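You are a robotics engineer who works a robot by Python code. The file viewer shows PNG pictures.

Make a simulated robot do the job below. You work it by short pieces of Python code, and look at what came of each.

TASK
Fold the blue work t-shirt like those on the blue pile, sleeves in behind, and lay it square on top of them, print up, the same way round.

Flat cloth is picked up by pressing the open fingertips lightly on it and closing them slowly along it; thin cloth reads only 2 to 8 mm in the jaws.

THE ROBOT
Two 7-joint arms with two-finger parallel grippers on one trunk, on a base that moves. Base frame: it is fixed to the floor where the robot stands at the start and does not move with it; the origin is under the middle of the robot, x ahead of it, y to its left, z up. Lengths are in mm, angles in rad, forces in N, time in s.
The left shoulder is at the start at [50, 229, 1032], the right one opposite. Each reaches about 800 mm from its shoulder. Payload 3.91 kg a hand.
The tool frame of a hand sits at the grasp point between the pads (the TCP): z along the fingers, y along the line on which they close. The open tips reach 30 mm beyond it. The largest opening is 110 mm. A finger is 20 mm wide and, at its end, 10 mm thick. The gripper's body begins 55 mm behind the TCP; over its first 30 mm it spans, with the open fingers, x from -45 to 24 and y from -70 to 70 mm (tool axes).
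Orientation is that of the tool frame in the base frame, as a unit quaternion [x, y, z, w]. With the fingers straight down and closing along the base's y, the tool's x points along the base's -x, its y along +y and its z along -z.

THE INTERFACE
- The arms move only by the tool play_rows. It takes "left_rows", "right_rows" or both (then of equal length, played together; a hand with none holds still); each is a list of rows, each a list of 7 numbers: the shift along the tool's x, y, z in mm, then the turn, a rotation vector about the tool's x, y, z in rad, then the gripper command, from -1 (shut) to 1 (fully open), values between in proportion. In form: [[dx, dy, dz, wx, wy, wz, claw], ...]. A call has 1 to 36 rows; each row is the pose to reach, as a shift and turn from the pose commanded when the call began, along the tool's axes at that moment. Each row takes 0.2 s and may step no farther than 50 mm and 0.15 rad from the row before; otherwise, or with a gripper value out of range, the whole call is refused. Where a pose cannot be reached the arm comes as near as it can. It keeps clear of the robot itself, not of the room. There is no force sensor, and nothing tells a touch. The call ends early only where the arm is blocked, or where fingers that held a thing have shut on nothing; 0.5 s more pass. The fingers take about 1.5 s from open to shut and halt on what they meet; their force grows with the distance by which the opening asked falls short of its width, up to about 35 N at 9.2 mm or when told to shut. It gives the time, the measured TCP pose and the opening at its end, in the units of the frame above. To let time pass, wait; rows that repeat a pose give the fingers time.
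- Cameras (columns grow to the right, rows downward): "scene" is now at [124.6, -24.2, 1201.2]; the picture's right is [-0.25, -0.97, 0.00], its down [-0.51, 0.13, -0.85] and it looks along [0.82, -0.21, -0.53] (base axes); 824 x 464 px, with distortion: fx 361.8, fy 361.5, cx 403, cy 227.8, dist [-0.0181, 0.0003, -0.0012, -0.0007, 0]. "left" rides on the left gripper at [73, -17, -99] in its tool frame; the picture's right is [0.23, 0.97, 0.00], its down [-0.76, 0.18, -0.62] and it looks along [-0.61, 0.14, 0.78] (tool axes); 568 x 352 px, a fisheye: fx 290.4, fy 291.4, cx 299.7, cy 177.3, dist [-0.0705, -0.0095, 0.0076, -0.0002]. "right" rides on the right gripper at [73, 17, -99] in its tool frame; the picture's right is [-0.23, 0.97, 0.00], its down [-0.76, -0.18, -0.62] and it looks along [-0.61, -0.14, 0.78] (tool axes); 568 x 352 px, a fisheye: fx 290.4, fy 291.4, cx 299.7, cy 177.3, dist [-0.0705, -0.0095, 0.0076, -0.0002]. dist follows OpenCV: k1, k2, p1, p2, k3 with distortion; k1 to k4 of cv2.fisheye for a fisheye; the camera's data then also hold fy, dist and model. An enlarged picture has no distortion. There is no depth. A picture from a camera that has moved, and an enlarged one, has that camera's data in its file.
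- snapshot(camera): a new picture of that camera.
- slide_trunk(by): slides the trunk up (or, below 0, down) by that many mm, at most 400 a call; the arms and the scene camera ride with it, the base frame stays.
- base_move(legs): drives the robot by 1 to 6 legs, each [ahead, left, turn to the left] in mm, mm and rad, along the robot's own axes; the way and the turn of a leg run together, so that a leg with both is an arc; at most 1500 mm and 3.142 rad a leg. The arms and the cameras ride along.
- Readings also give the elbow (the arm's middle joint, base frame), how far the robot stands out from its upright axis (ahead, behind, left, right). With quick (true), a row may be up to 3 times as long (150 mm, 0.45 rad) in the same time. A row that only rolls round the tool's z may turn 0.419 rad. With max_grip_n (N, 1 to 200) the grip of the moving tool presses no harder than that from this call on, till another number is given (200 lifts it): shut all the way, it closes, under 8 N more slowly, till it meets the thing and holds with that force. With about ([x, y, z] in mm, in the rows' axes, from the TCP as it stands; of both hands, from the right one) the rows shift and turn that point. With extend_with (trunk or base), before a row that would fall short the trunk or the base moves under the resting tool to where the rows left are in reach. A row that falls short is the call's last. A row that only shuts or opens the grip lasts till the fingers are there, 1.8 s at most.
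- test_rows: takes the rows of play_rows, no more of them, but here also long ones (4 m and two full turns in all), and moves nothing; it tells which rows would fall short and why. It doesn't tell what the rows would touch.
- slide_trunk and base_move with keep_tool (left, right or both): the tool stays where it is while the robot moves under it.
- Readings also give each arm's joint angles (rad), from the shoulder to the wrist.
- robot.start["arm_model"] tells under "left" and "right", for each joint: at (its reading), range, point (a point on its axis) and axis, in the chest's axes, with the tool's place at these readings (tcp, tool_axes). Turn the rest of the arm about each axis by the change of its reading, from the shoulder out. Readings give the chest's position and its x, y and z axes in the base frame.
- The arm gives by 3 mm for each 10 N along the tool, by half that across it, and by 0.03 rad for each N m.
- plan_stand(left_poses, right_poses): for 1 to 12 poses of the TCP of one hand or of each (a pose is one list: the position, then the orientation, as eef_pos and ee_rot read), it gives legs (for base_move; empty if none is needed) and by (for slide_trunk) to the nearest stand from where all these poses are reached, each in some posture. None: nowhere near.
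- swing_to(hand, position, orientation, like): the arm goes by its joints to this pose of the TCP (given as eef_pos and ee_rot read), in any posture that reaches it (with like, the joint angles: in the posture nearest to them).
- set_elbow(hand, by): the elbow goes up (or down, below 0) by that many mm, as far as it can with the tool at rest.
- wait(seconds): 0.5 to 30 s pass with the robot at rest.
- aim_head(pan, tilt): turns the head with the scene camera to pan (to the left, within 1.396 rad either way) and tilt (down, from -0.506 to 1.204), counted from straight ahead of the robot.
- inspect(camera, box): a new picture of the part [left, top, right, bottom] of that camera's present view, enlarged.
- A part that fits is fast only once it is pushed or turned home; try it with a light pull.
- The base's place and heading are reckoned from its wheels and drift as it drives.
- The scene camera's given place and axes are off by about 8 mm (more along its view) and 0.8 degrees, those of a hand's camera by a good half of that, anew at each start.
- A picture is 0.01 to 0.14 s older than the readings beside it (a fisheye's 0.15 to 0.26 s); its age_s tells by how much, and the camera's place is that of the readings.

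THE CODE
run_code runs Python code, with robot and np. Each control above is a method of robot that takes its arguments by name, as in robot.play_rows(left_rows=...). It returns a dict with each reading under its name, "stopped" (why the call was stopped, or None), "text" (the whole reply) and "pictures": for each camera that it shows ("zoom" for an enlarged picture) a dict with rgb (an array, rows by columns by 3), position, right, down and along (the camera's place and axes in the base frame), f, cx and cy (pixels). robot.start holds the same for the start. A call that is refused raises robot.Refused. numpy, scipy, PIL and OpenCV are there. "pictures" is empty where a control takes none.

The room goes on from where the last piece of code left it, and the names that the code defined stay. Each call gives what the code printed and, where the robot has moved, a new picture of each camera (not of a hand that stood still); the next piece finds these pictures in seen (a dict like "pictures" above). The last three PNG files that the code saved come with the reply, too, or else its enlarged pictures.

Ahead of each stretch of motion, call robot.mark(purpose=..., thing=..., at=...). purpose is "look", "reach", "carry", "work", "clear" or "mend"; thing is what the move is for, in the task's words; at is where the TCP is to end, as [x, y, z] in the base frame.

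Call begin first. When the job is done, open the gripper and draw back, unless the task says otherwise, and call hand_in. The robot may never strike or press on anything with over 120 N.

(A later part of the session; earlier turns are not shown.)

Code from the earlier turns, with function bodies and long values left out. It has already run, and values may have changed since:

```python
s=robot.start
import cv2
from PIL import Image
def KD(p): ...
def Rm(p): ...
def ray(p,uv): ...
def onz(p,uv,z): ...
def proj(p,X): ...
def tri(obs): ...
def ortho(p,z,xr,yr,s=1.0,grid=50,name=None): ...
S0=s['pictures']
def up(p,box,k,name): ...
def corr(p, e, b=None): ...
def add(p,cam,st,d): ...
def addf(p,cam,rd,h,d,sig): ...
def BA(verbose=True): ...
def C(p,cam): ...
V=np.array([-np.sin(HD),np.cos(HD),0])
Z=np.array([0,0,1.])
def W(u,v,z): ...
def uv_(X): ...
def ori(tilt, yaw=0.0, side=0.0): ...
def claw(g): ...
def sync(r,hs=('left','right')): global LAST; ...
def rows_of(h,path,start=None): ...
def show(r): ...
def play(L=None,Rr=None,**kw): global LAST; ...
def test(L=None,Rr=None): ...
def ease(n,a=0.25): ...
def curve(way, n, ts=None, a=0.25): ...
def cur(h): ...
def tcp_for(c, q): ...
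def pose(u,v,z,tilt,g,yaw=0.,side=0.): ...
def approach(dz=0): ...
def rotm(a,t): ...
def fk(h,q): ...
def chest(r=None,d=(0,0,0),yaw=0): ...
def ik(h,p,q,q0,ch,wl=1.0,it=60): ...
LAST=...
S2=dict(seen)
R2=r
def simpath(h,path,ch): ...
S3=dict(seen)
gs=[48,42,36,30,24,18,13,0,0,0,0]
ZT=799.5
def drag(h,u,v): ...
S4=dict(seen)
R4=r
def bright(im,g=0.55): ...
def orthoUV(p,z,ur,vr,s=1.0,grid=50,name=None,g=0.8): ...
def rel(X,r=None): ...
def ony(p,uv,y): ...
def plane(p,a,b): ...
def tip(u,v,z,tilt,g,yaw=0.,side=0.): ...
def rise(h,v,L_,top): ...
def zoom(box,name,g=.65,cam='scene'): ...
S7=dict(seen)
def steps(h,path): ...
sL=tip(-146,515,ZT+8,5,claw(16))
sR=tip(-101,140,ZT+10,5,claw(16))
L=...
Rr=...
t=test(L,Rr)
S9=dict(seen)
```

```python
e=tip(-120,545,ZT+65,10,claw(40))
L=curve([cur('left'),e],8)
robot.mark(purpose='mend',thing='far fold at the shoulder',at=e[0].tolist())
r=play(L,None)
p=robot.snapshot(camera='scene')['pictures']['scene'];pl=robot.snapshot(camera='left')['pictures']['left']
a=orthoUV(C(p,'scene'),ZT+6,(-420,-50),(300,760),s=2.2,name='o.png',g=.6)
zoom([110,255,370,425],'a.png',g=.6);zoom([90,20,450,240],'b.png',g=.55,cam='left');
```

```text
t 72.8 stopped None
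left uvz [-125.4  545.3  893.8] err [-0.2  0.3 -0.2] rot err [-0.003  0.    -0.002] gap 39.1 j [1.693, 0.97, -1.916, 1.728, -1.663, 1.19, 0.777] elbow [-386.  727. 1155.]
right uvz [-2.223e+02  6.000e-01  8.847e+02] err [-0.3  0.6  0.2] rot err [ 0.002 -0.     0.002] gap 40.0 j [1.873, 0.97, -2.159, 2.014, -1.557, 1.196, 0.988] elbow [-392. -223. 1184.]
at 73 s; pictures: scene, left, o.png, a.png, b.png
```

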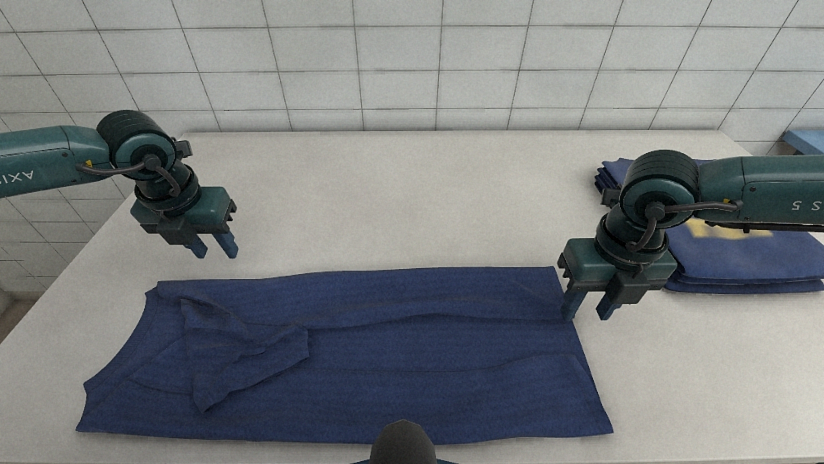

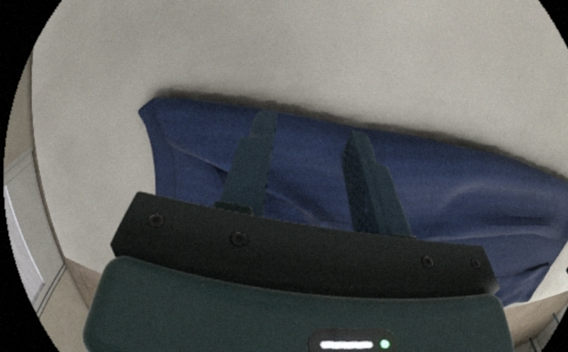

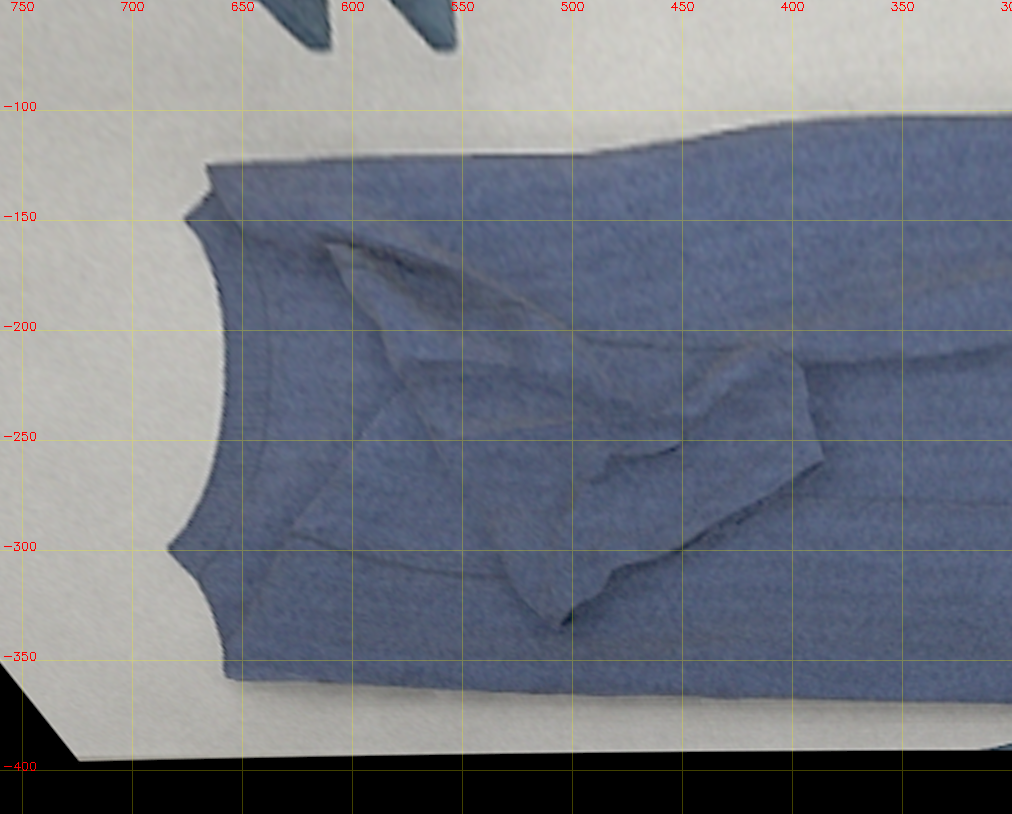

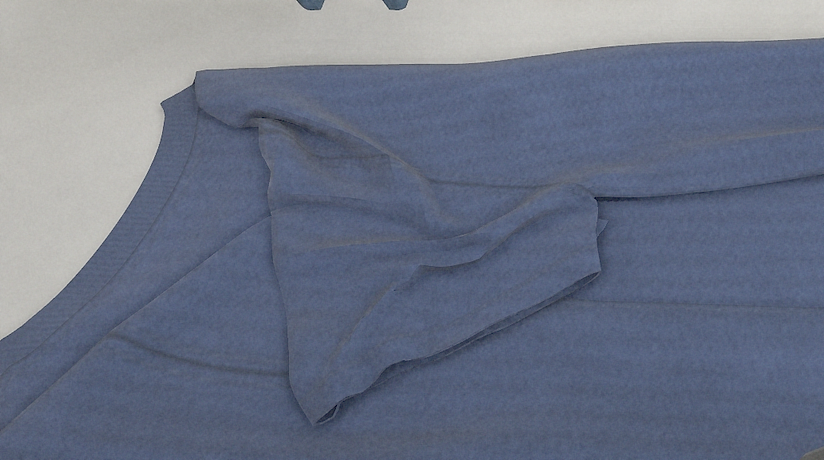

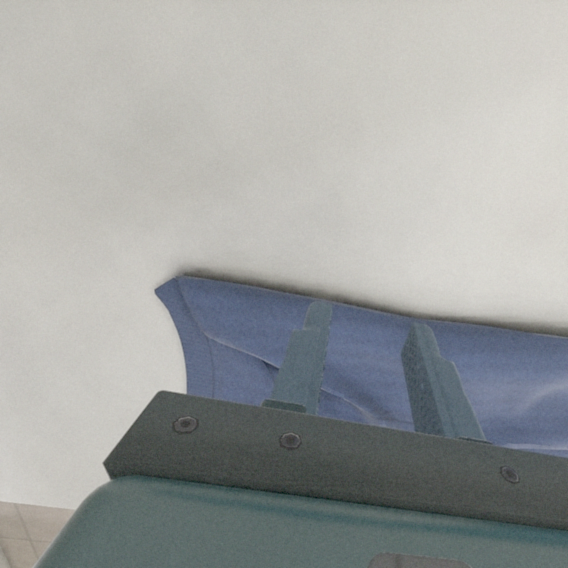

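```python
s0=tip(-178,548,ZT+7,3,claw(70))
L=curve([cur('left'),tip(-172,548,ZT+30,4,claw(68)),s0],6,ts=[0,1.4,2.4])
L+=curve([s0,tip(-138,549,ZT+7,3,claw(70))],5)
robot.mark(purpose='mend',thing='far fold at the shoulder',at=tip(-100,550,ZT+7,3,0)[0].tolist())
r=play(L,None)
def look(ur=(-420,-30),vr=(250,760),s=2.0,z=6,name='o.png'):
    p=robot.snapshot(camera='scene')['pictures']['scene']
    orthoUV(C(p,'scene'),ZT+z,ur,vr,s=s,name=name,g=.6);return p
look();zoom([110,240,370,410],'a.png',g=.6);
```

```text
t 75.3 stopped None
left uvz [-139.9  548.7  835.9] err [-0.3 -0.3 -0.6] rot err [-0.002 -0.002 -0.002] gap 68.8 j [1.569, 0.922, -1.941, 1.634, -1.634, 1.157, 0.728] elbow [-375.  718. 1135.]
right uvz [-2.224e+02  6.000e-01  8.846e+02] err [-0.4  0.6  0.1] rot err [0.    0.002 0.002] gap 40.0 j [1.864, 0.969, -2.162, 2.011, -1.564, 1.187, 0.99] elbow [-391. -222. 1187.]
at 75 s; pictures: scene, left, o.png, a.png
```

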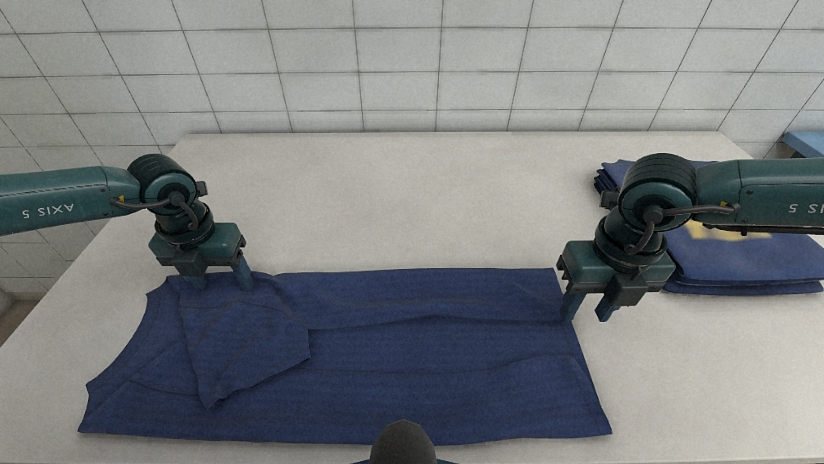

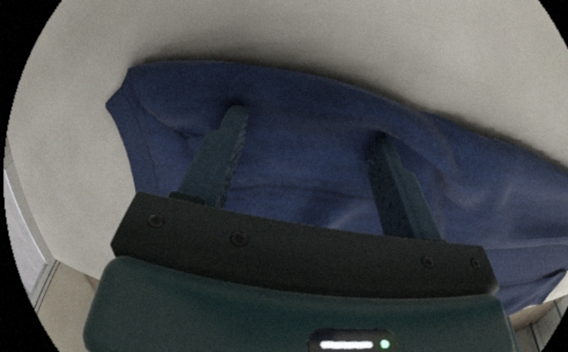

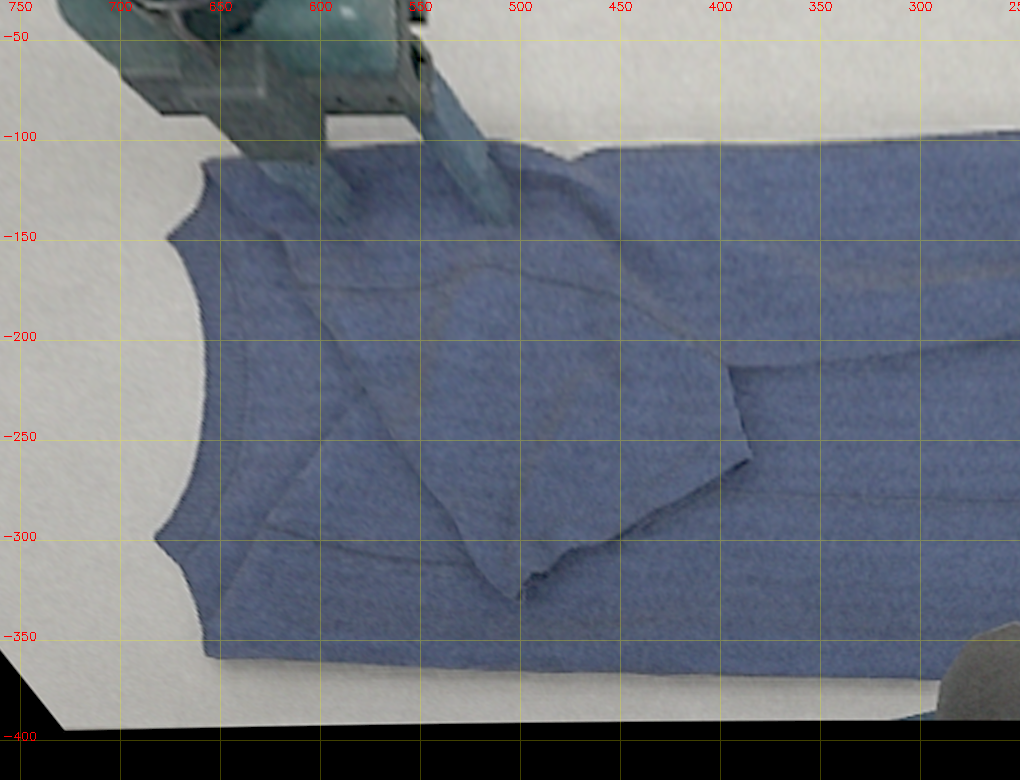

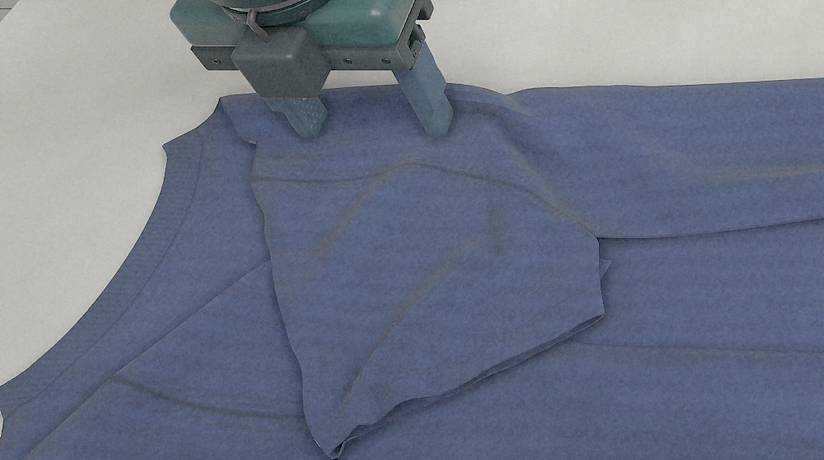

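```python
e=tip(-102,555,ZT+7,3,claw(72))
L=curve([cur('left'),e],5)+curve([e,tip(-98,553,ZT+30,4,claw(72)),tip(-92,530,ZT+70,8,claw(72))],4,ts=[0,1,2])
r=play(L,None)
look(vr=(-50,760),s=1.6);zoom([110,240,370,410],'a.png',g=.6);
```

```text
t 77.6 stopped None
left uvz [-96.3 530.3 899.3] err [-0.1  0.3  0.1] rot err [ 0.    -0.003 -0.002] gap 71.8 j [1.653, 0.857, -1.862, 1.573, -1.611, 1.234, 0.724] elbow [-360.  703. 1155.]
right uvz [-2.223e+02  6.000e-01  8.846e+02] err [-0.3  0.6  0.1] rot err [0.    0.002 0.002] gap 40.0 j [1.864, 0.969, -2.162, 2.011, -1.564, 1.187, 0.99] elbow [-391. -222. 1187.]
at 78 s; pictures: scene, left, o.png, a.png
```

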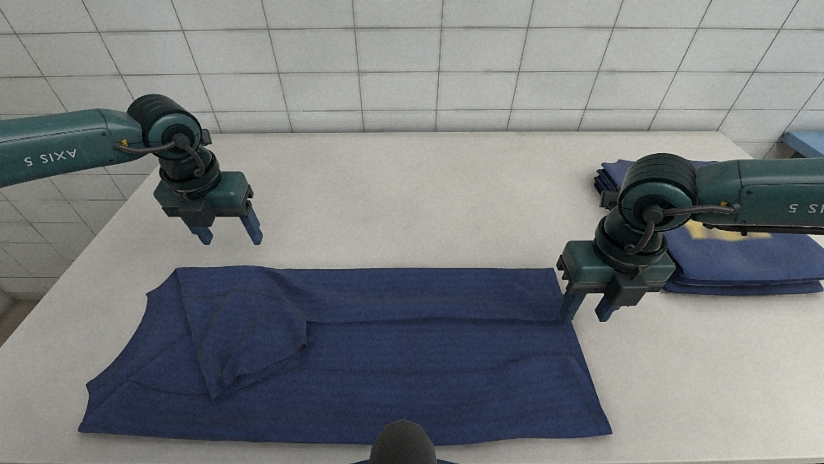

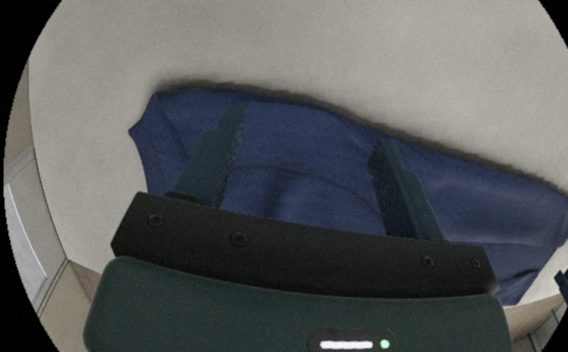

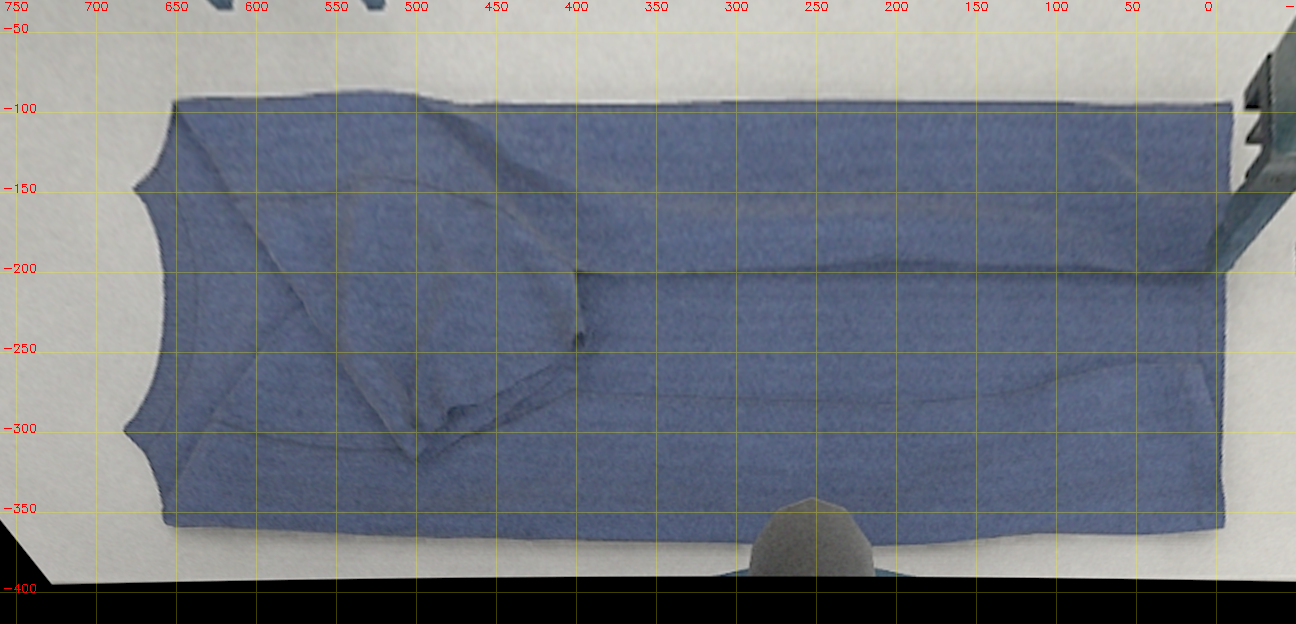

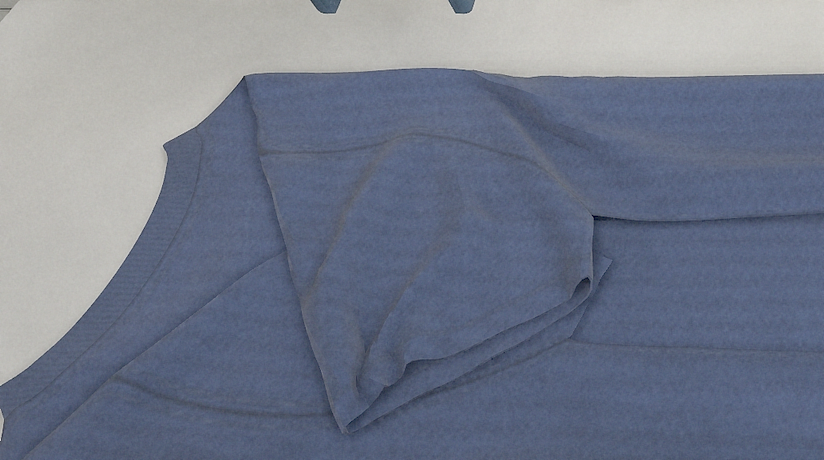

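```python
S10=dict(seen)
Zq=zoom([580,140,824,310],'a.png',g=.7)
up(S7['scene'],(580,140,824,310),5,'b.png')
sc7=C(S7['scene'],'scene');sc4=C(S4['scene'],'scene')
a=orthoUV(sc7,848,(-200,220),(-520,-140),s=1.8,g=.6);b=orthoUV(sc4,848,(-200,220),(-520,-140),s=1.8,g=.6)
Image.fromarray(np.hstack([a,b])).save('c.png')
```

```text
at 78 s; pictures: a.png, b.png, c.png
```

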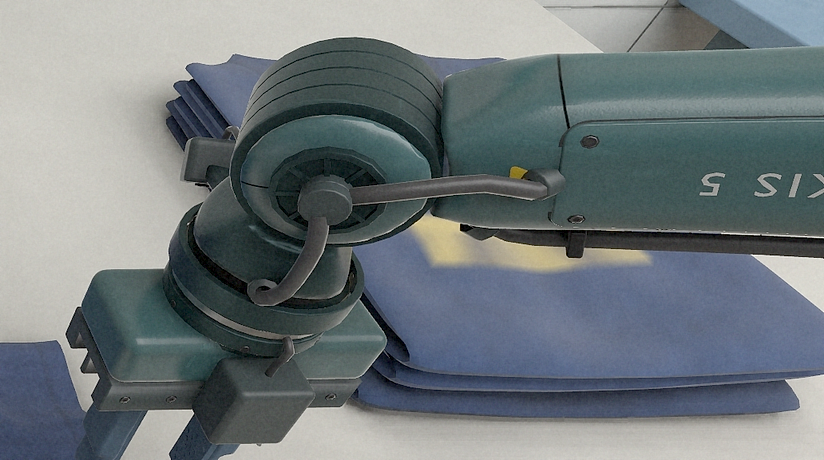

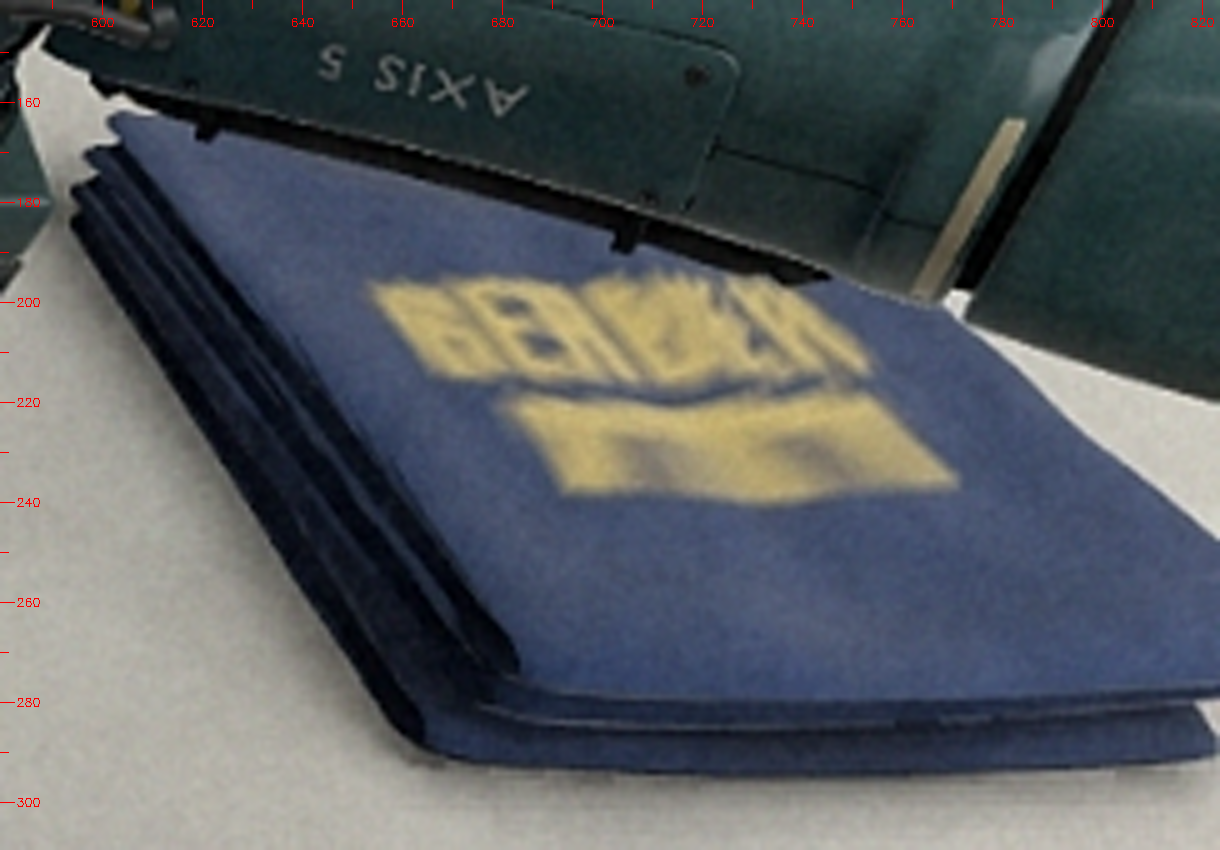

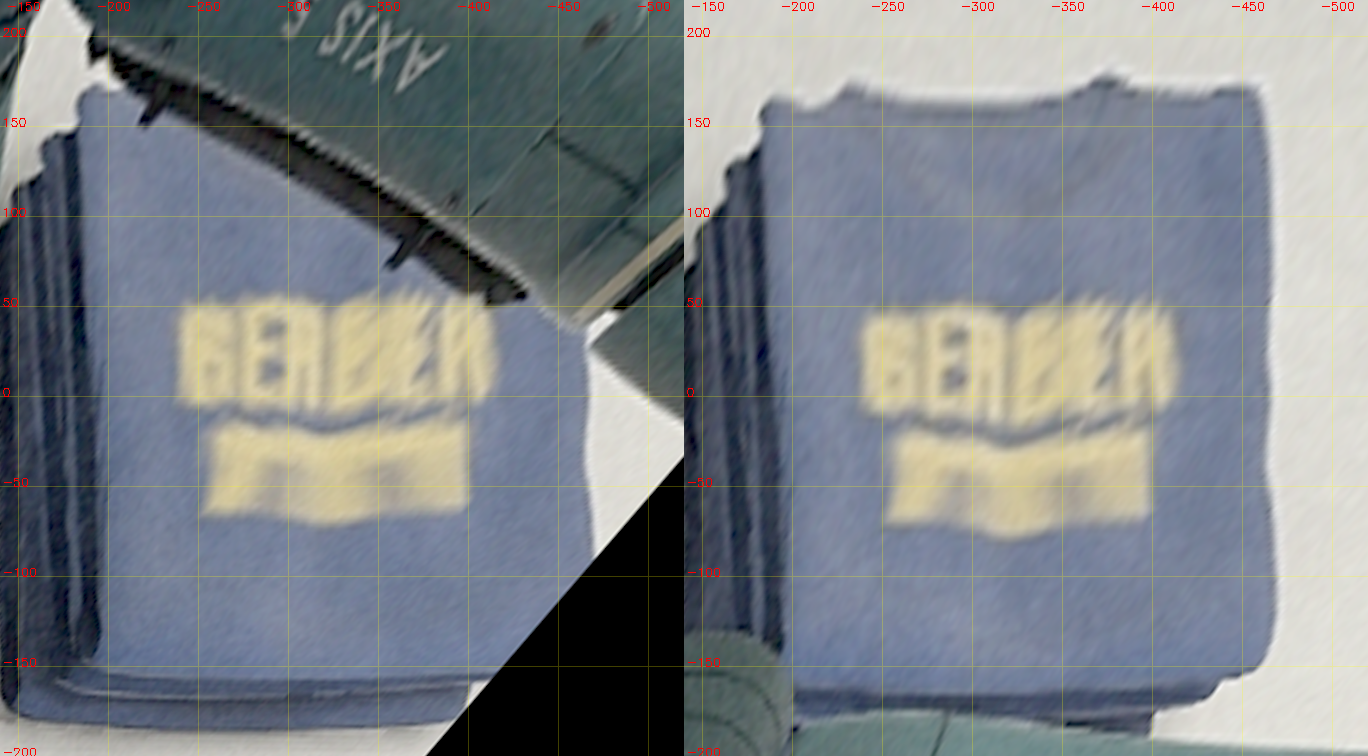

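```python
uL,uR=-331,-126
tL,tR=5,15
gl=tip(uL,32,ZT,tL,claw(48));gr=tip(uR,26,ZT,tR,claw(48))
L=curve([cur('left'),tip(-230,300,ZT+80,6,claw(56)),tip(uL,55,ZT+42,tL,claw(48)),tip(uL,32,ZT+14,tL,claw(48))],18,ts=[0,5,10.5,12.5],a=.2)
Rr=curve([cur('right'),tip(uR-10,22,ZT+55,tR,claw(48)),tip(uR,26,ZT+40,tR,claw(48)),tip(uR,26,ZT+14,tR,claw(48))],18,ts=[0,5,10.5,12.5],a=.2)
print(steps('left',L),steps('right',Rr))
exL=[gl,tip(uL,50,ZT,tL,0),tip(uL,180,ZT+150,tL,0),tip(uL,325,ZT+265,tL,0)]
exR=[gr,tip(uR,46,ZT,tR,0),tip(uR,180,ZT+150,tR,0),tip(uR,325,ZT+265,tR,0)]
for d in(200,):
    e2L=[tip(uL,325-d,ZT+265,tL,0),tip(uL,480-d,ZT+150,tL,0,side=-10),tip(uL,610-d,ZT+28,tL,0,side=-20)]
    e2R=[tip(uR,325-d,ZT+265,tR,0),tip(uR,480-d,ZT+150,tR,0,side=-10),tip(uR,610-d,ZT+28,tR,0,side=-20)]
    t=test(L+exL+e2L,Rr+exR+e2R)
print(ori(0,0,-20).apply([0,0,1])@V)
for o in simpath('left',L[3::5]+exL+e2L,chest()):print(o)
for o in simpath('right',Rr[3::5]+exR+e2R,chest()):print(o)
```

```text
(np.float64(49.5), 0.006) (np.float64(16.9), 0.044)
left hand would fall short: row 16, 17, 18, 19 (row 16: joint 2 at its end (1 is at the shoulder); short by 8.0 mm and 0.0 rad; another posture of the arm reaches the last pose; with extend_with the robot looks for a place from which the rows are in reach)
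right hand would fall short: row 25 (row 25: joint 2 at its end (1 is at the shoulder); short by 52.0 mm and 0.052 rad; no clear posture reaches the last pose from here; it does with the base 71.0 mm ahead and 71.0 to the left; it does with the tool turned by [0.506, -0.035, 0.14] rad about the base axes; with extend_with the robot looks for a place from which the rows are in reach)
-0.34202014332566877
([1.61, 0.77, -1.77, 1.85, -1.7, 1.34, 1.1], 0, 0.0, np.float64(0.66))
([1.64, 0.22, -1.79, 1.91, -1.68, 1.37, 1.7], 0, 0.0, np.float64(0.6))
([1.44, -0.38, -1.73, 1.42, -1.76, 1.46, 1.82], 0, 0.0, np.float64(0.02))
([1.23, -0.4, -1.71, 1.25, -1.95, 1.5, 1.74], 25, 0.04, np.float64(0.0))
([1.26, -0.39, -1.73, 1.34, -1.92, 1.48, 1.78], 0, 0.0, np.float64(0.01))
([1.82, 0.02, -1.67, 1.94, -1.45, 1.42, 1.91], 0, 0.0, np.float64(0.42))
([2.16, 0.54, -1.6, 2.21, -1.09, 1.5, 1.64], 0, 0.0, np.float64(0.3))
([2.19, -0.13, -1.62, 1.64, -1.05, 1.43, 1.72], 0, 0.0, np.float64(0.27))
([1.91, 0.48, -1.78, 2.32, -1.51, 1.18, 1.82], 0, 0.0, np.float64(0.19))
([1.32, 1.18, -1.78, 2.42, -1.96, 1.0, 1.27], 0, 0.0, np.float64(0.09))
([1.59, 0.96, -1.83, 1.92, -1.73, 1.28, 1.0], 0, 0.0, np.float64(0.59))
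([1.49, 0.91, -1.71, 1.87, -1.91, 1.25, 1.03], 0, 0.0, np.float64(0.64))
([1.42, 0.89, -1.67, 1.83, -1.95, 1.25, 1.02], 0, 0.0, np.float64(0.68))
([1.31, 0.87, -1.65, 1.79, -2.03, 1.19, 1.02], 0, 0.0, np.float64(0.73))
([1.3, 0.82, -1.64, 1.78, -2.04, 1.22, 1.07], 0, 0.0, np.float64(0.73))
([1.71, 0.47, -1.68, 1.74, -1.71, 1.43, 1.29], 0, 0.0, np.float64(0.58))
([1.98, -0.0, -1.69, 1.28, -1.39, 1.5, 1.27], 0, 0.0, np.float64(0.4))
([2.04, 0.6, -1.75, 1.72, -1.41, 1.49, 1.11], 0, 0.0, np.float64(0.52))
([1.83, 0.02, -1.84, 1.4, -1.56, 1.47, 1.39], 0, 0.0, np.float64(0.42))
([1.33, -0.4, -1.72, 0.36, -2.03, 1.58, 1.13], 169, 0.27, np.float64(0.0))
at 78 s; pictures: scene
```

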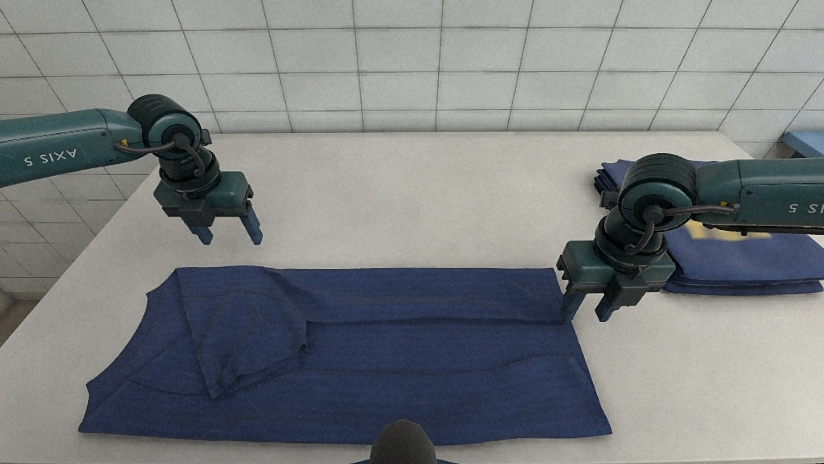

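```python
uL,uR=-126,-331
def hf(bv0,bv1,tL,tR,vt=310,side=(0,0)):
    d0=uv_(np.r_[LAST['chest position']])[1]-bv0;d1=uv_(np.r_[LAST['chest position']])[1]-bv1
    L=[tip(uL,300+d0,ZT+60,tL,0),tip(uL,26+d0,ZT+40,tL,0),tip(uL,26+d0,ZT,tL,0),tip(uL,180+d0,ZT+150,tL,0),tip(uL,vt+d0,ZT+260,tL,0),tip(uL,vt+d1,ZT+260,tL,0),tip(uL,480+d1,ZT+150,tL,0,side=side[0]/2),tip(uL,615+d1,ZT+28,tL,0,side=side[0]),tip(uL,680+d1,ZT+28,tL,0),tip(uL,350+d1,ZT+50,tL,0),tip(uL,350+d1,ZT,tL,0)]
    Rr=[tip(uR,32+d0,ZT+60,tR,0),tip(uR,32+d0,ZT+40,tR,0),tip(uR,32+d0,ZT,tR,0),tip(uR,180+d0,ZT+150,tR,0),tip(uR,vt+d0,ZT+260,tR,0),tip(uR,vt+d1,ZT+260,tR,0),tip(uR,480+d1,ZT+150,tR,0,side=side[1]/2),tip(uR,615+d1,ZT+28,tR,0,side=side[1]),tip(uR,680+d1,ZT+28,tR,0),tip(uR,350+d1,ZT+50,tR,0),tip(uR,350+d1,ZT,tR,0)]
    return L,Rr
print(uv_(LAST['chest position']))
for args in((130,480,15,5),(130,500,15,5),(140,500,10,0)):
    L,Rr=hf(*args);print(args);t=test(L,Rr)
L,Rr=hf(130,500,15,5)
for o in simpath('left',L,chest()):print(o)
for o in simpath('right',Rr,chest()):print(o)
```

```text
[-625.96244907  252.41900156 1142.5       ]
(130, 480, 15, 5)
every row is in reach
(130, 500, 15, 5)
left hand would fall short: row 6 (row 6: joint 2 at its end (1 is at the shoulder); short by 9.0 mm and 0.0 rad; another posture of the arm reaches the last pose; with extend_with the robot looks for a place from which the rows are in reach)
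(140, 500, 10, 0)
left hand would fall short: row 6 (row 6: joint 2 at its end (1 is at the shoulder); short by 20.0 mm and 0.0 rad; another posture of the arm reaches the last pose; with extend_with the robot looks for a place from which the rows are in reach)
([1.55, 0.73, -1.77, 1.83, -1.89, 1.26, 1.16], 0, 0.0, np.float64(0.68))
([1.47, -0.1, -1.74, 1.22, -1.87, 1.33, 1.39], 0, 0.0, np.float64(0.3))
([1.38, -0.12, -1.76, 1.16, -1.95, 1.29, 1.38], 0, 0.0, np.float64(0.28))
([1.74, 0.4, -1.72, 1.7, -1.68, 1.4, 1.32], 0, 0.0, np.float64(0.61))
([2.0, 0.74, -1.71, 1.77, -1.46, 1.52, 1.02], 0, 0.0, np.float64(0.49))
([1.92, -0.4, -1.64, 0.68, -1.44, 1.56, 1.14], 33, 0.06, np.float64(0.0))
([1.79, 0.17, -1.78, 1.54, -1.61, 1.35, 1.37], 0, 0.0, np.float64(0.57))
([1.52, 0.56, -1.83, 1.75, -1.93, 1.22, 1.29], 0, 0.0, np.float64(0.74))
([1.45, 0.75, -1.75, 1.81, -1.96, 1.23, 1.14], 0, 0.0, np.float64(0.71))
([1.46, -0.26, -1.7, 1.02, -1.87, 1.36, 1.34], 0, 0.0, np.float64(0.14))
([1.34, -0.29, -1.72, 0.94, -1.96, 1.3, 1.32], 0, 0.0, np.float64(0.12))
([1.65, 0.59, -1.91, 2.36, -1.82, 1.33, 1.81], 0, 0.0, np.float64(0.15))
([1.54, 0.6, -1.88, 2.34, -1.91, 1.37, 1.8], 0, 0.0, np.float64(0.17))
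([1.38, 0.6, -1.89, 2.29, -2.06, 1.38, 1.77], 0, 0.0, np.float64(0.22))
([1.85, 0.09, -1.69, 2.02, -1.44, 1.4, 1.91], 0, 0.0, np.float64(0.49))
([2.15, -0.29, -1.6, 1.43, -1.08, 1.47, 1.7], 0, 0.0, np.float64(0.11))
([2.18, 1.0, -1.64, 2.37, -1.11, 1.63, 1.37], 0, 0.0, np.float64(0.14))
([1.94, 0.31, -1.78, 2.22, -1.42, 1.31, 1.86], 0, 0.0, np.float64(0.3))
([1.51, -0.14, -1.83, 1.75, -1.76, 1.37, 1.93], 0, 0.0, np.float64(0.26))
([1.41, -0.32, -1.75, 1.48, -1.8, 1.45, 1.84], 0, 0.0, np.float64(0.08))
([1.51, 0.84, -1.83, 2.43, -1.92, 1.41, 1.64], 0, 0.0, np.float64(0.08))
([1.31, 0.83, -1.83, 2.36, -2.11, 1.39, 1.61], 0, 0.0, np.float64(0.15))
at 78 s; pictures: scene
```

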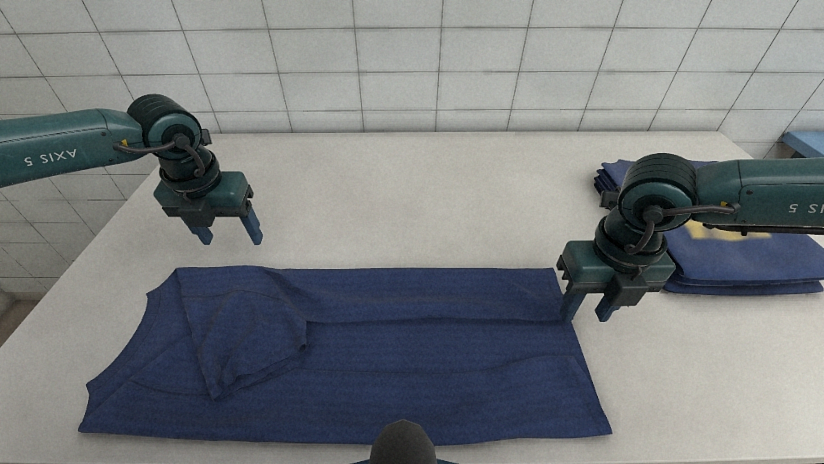

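```python
def floorview(p,rd,z,name=None):
    c=np.array(rd['chest position'])*[1,1,0];A=np.array(rd['chest axes'])
    xs=np.arange(450,-450,-2.);ys=np.arange(450,-450,-2.);Y,X=np.meshgrid(ys,xs)
    Pp=c+X.reshape(-1,1)*A[0]+Y.reshape(-1,1)*A[1]+z*Z;q=proj(p,Pp).astype(np.float32)
    im=bright(cv2.remap(np.ascontiguousarray(p['rgb']),q[:,0].reshape(X.shape),q[:,1].reshape(X.shape),cv2.INTER_CUBIC),.6)
    for k in range(-400,401,100):
        cv2.line(im,(0,(450-k)//2),(450,(450-k)//2),(255,255,0),1);cv2.line(im,((450-k)//2,0),((450-k)//2,450),(255,255,0),1)
        cv2.putText(im,str(k),(2,(450-k)//2),0,.35,(255,0,0),1);cv2.putText(im,str(k),((450-k)//2,10),0,.35,(255,0,0),1)
    return im
ims=[floorview(C(S4['left'],'left'),R4,0),floorview(C(S4['right'],'right'),R4,0),floorview(C(S3['scene'],'scene'),R4,0)]
ims2=[floorview(C(S2['left'],'left'),R2,0),floorview(C(S0['left'],'left'),s,0),floorview(C(S0['right'],'right'),s,0)]
Image.fromarray(np.vstack([np.hstack(ims),np.hstack(ims2)])).save('a.png')
print(uv_(onz(C(S3['scene'],'scene'),[(230,450),(665,445),(743,422)],0)).round(0))
```

```text
[[-367.  800.    0.]
 [-362. -589.    0.]
 [-300. -890.    0.]]
at 78 s; pictures: a.png
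```

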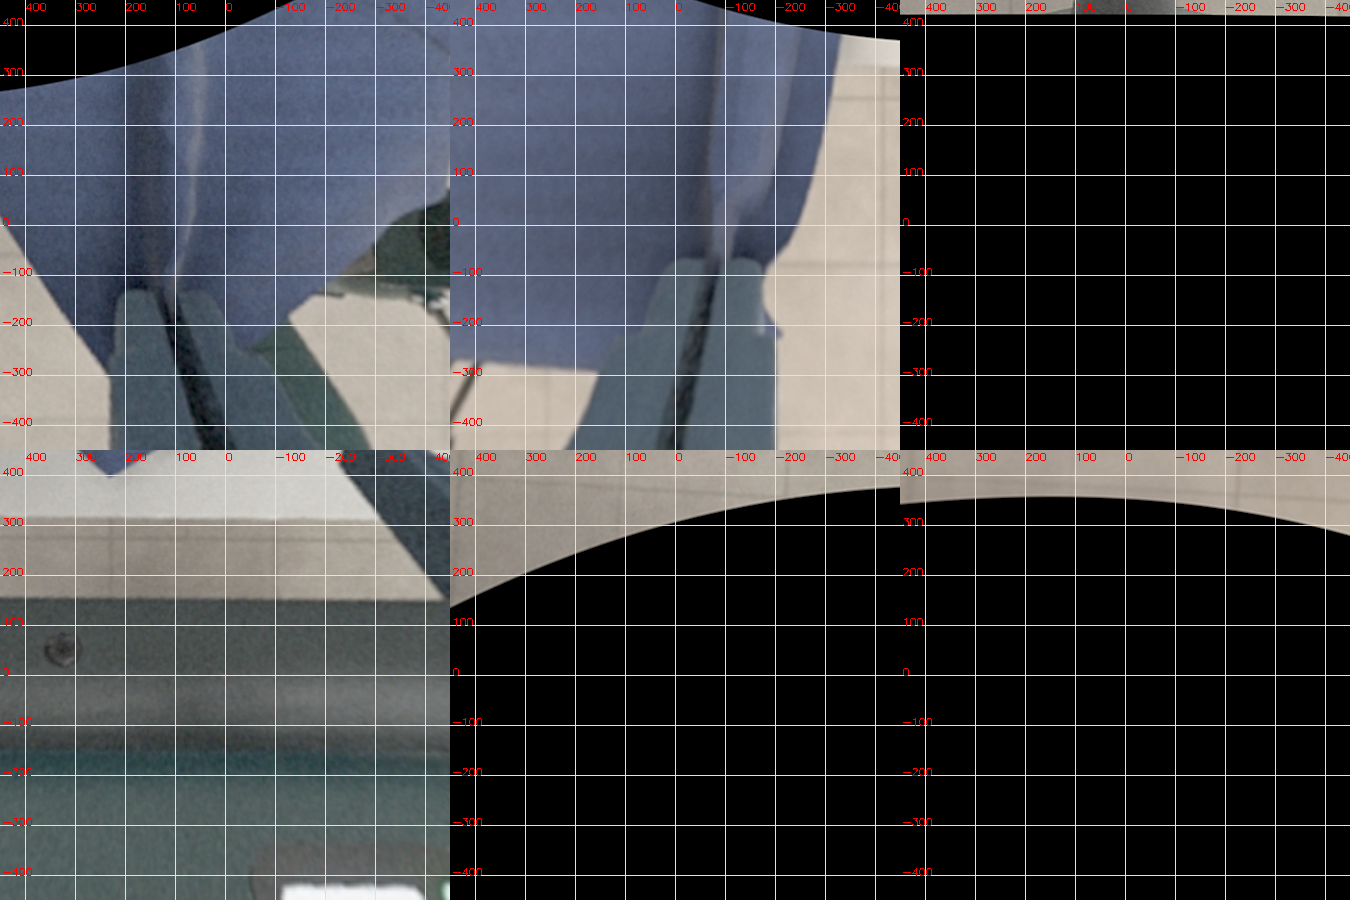

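```python
robot.mark(purpose='reach',thing='hem of the blue t-shirt',at=tip(uL,26,ZT,15,0)[0].tolist())
r=robot.base_move(legs=[[0,-115,0]],keep_tool='right');show(r);sync(r);print(uv_(r['chest position']),r['robot x, y, heading'])
p=look(vr=(-150,760),s=1.5)
```

```text
t 80.6 stopped None
left uvz [-96.1 413.7 899.2] err [ 1.000e-01 -1.163e+02 -0.000e+00] rot err [-0.002 -0.001 -0.002] gap 71.8 j [1.663, 0.855, -1.881, 1.574, -1.604, 1.223, 0.724] elbow [-358.  586. 1158.]
right uvz [-222.2   -1.2  884.8] err [-0.2 -1.2  0.3] rot err [0.    0.    0.002] gap 40.0 j [1.796, 0.628, -2.072, 1.967, -1.538, 1.164, 1.285] elbow [-319. -261. 1193.]
[-625.40110418  136.34378934 1143.7       ] [265.4, -566.1, -0.062]
at 81 s; pictures: scene, left, o.png
```

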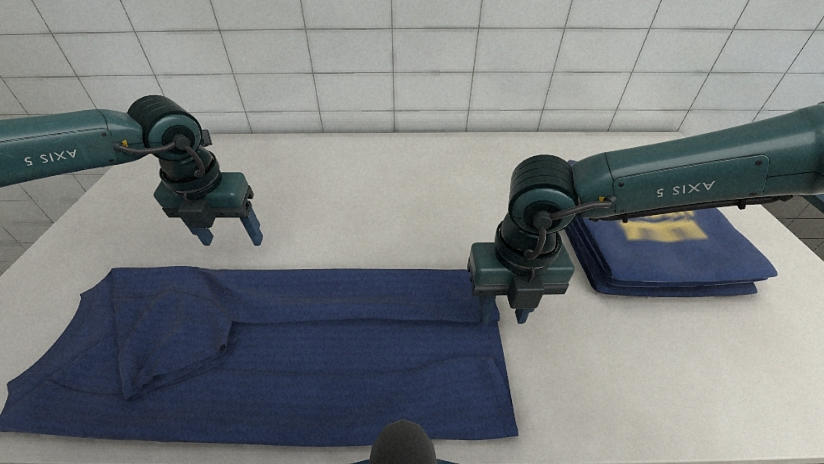

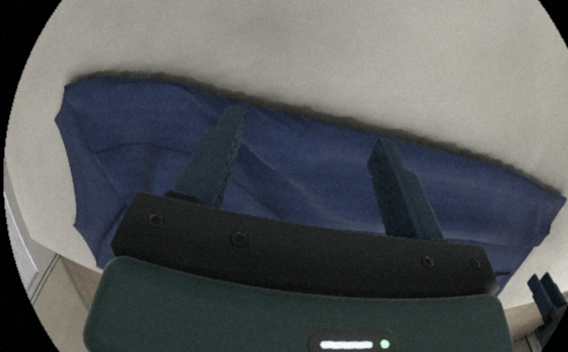

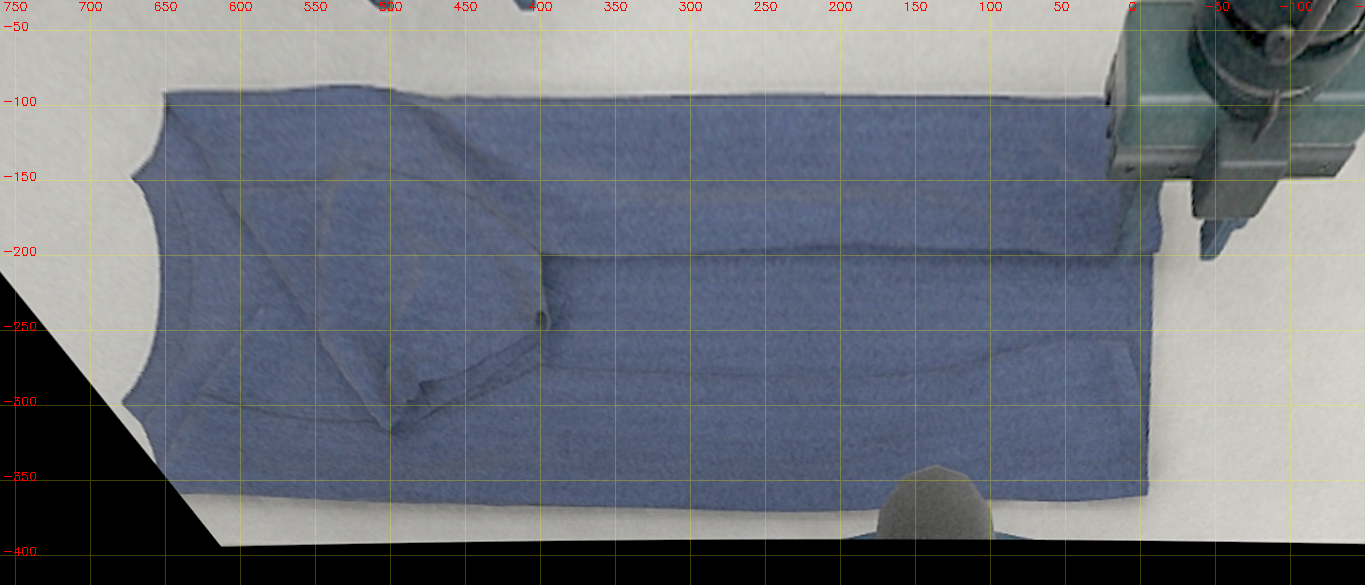

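```python
tL,tR=15,5
gl=pose(uL-8,24,796.5,tL,claw(48));gr=pose(uR-8,28,799,tR,claw(48))
L=curve([cur('left'),tip(uL,70,ZT+48,tL,claw(48)),tip(uL,25,ZT+22,tL,claw(48)),gl],17,ts=[0,9.5,12.5,15.5],a=.2)
Rr=curve([cur('right'),tip(uR+12,22,ZT+50,tR,claw(48)),tip(uR,28,ZT+22,tR,claw(48)),gr],17,ts=[0,7,12.5,15.5],a=.2)
print(steps('left',L),steps('right',Rr))
t=test(L,Rr)
if 'every row' in t['text']:
    r=play(L,Rr)
```

```text
(np.float64(49.4), 0.014) (np.float64(20.0), 0.014)
every row is in reach
t 84.4 stopped None
left uvz [-133.9   23.5  831.1] err [-0.8 -0.5  3.3] rot err [-0.002 -0.003 -0.001] gap 48.4 j [1.454, -0.166, -1.873, 1.131, -1.829, 1.208, 1.401] elbow [-276.  295. 1104.]
right uvz [-334.2   28.4  834.3] err [-0.4  0.4  4.7] rot err [ 0.001 -0.001  0.002] gap 48.0 j [1.679, 0.522, -2.176, 2.309, -1.984, 1.129, 1.874] elbow [-298. -233. 1163.]
at 84 s; pictures: scene, right, left
```

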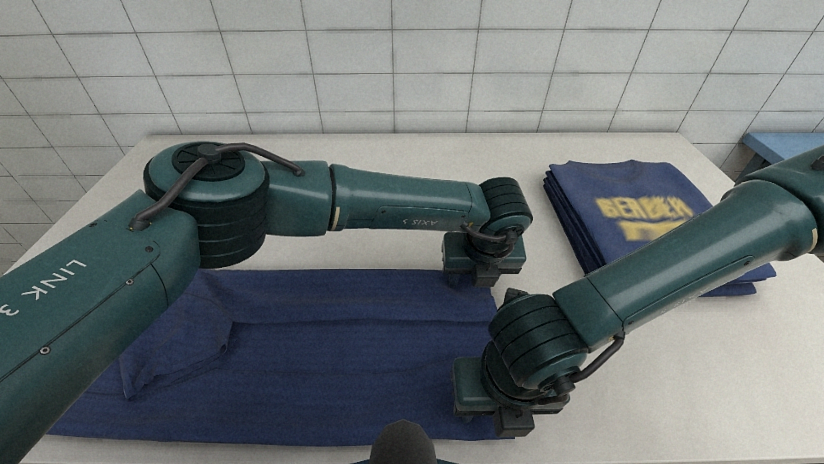

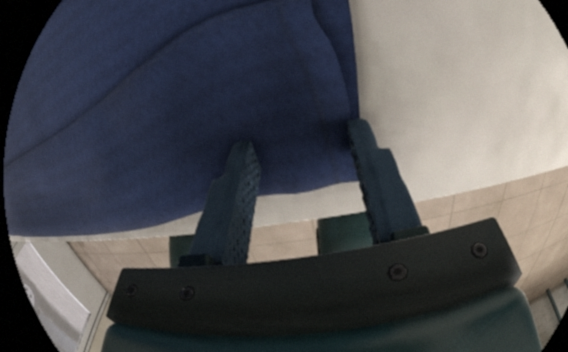

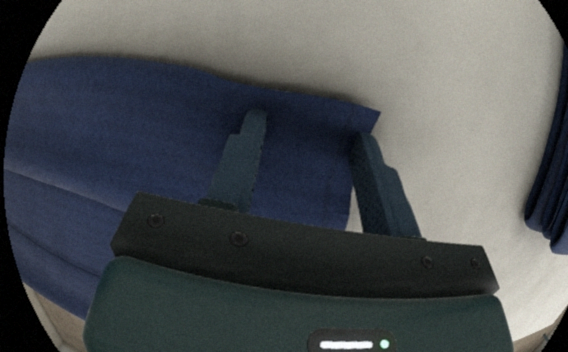

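```python
robot.mark(purpose='work',thing='pinch the hem corners',at=pose(uL-8,43,796.5,tL,0)[0].tolist())
g2=gs[1:-1]
L=[pose(uL-8,24+min(19,(48-g)/2),796.5,tL,claw(g)) for g in g2]
Rr=[pose(uR-8,28+min(19,(48-g)/2),799.5,tR,claw(g)) for g in g2]
r=play(L,Rr)
zoom([180,40,420,220],'a.png',g=.55,cam='left');zoom([180,40,420,220],'b.png',g=.55,cam='right');
```

```text
t 86.3 stopped None
left uvz [-134.2   41.2  831.2] err [-1.1 -1.8  3.4] rot err [-0.003  0.003 -0.005] gap 6.5 j [1.464, -0.105, -1.876, 1.206, -1.834, 1.203, 1.41] elbow [-272.  314. 1106.]
right uvz [-334.1   46.7  834. ] err [-0.3 -0.3  3.9] rot err [-0.003 -0.001 -0.   ] gap 6.1 j [1.658, 0.454, -2.14, 2.278, -1.963, 1.154, 1.909] elbow [-289. -214. 1159.]
at 87 s; pictures: scene, right, left, a.png, b.png
```

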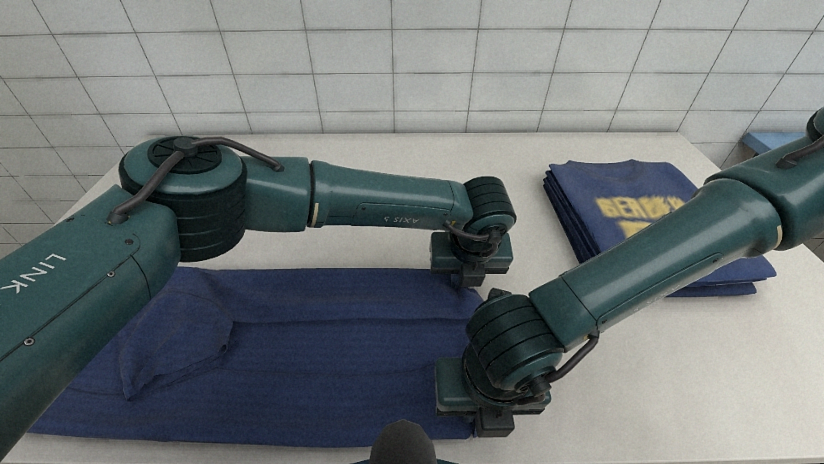

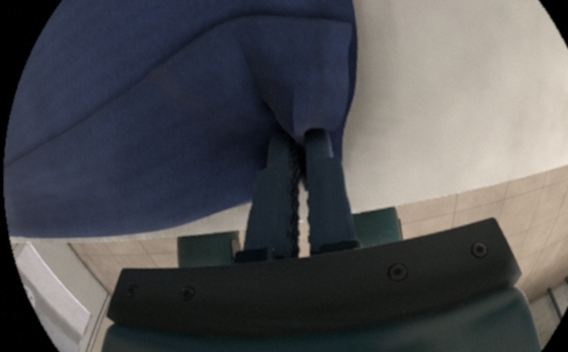

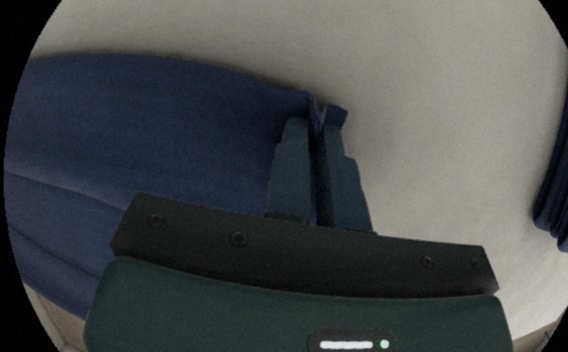

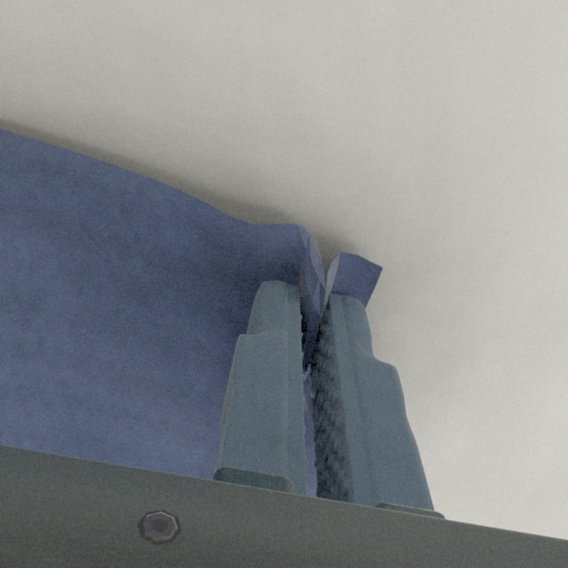

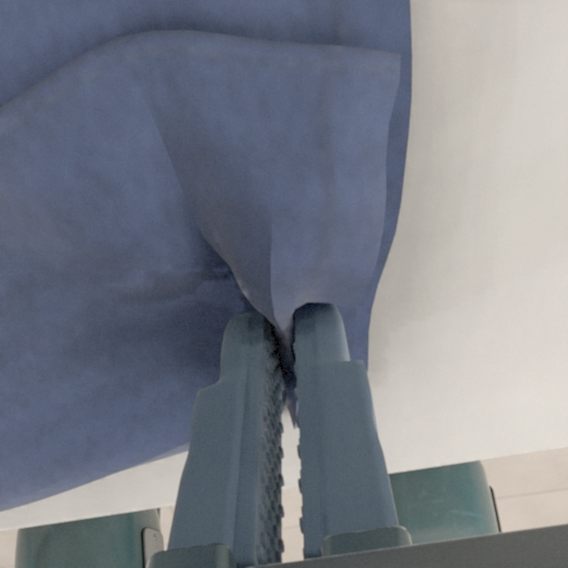

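```python
def half1(h,u,tl,du):
    return curve([cur(h),tip(u+du/2,60,ZT+38,tl,-1),tip(u+du,128,ZT+120,tl,-1),tip(u+du,218,ZT+200,tl,-1),tip(u+du,312,ZT+262,tl,-1)],15,ts=[0,50,150,270,385],a=.22)
L=half1('left',uL,tL,3);Rr=half1('right',uR,tR,-3)
print(steps('left',L),steps('right',Rr))
t=test(L,Rr)
if 'every row' in t['text']:
    robot.mark(purpose='work',thing='fold the hem up to the shoulders',at=L[-1][0].tolist())
    r=play(L,Rr)
```

```text
(np.float64(35.1), 0.0) (np.float64(35.5), 0.0)
every row is in reach
t 90.8 stopped None
left uvz [-131.2  311.9 1090.7] err [-0.5 -0.1  0.2] rot err [ 0.004 -0.001 -0.   ] gap 6.2 j [1.951, 0.73, -1.651, 1.759, -1.485, 1.557, 1.023] elbow [-349.  557. 1233.]
right uvz [-337.1  311.8 1091.4] err [-0.5 -0.2  0. ] rot err [-0.001 -0.001 -0.   ] gap 3.1 j [2.047, -0.286, -1.506, 1.459, -1.197, 1.567, 1.758] elbow [-316.   14. 1278.]
at 91 s; pictures: scene, right, left
```

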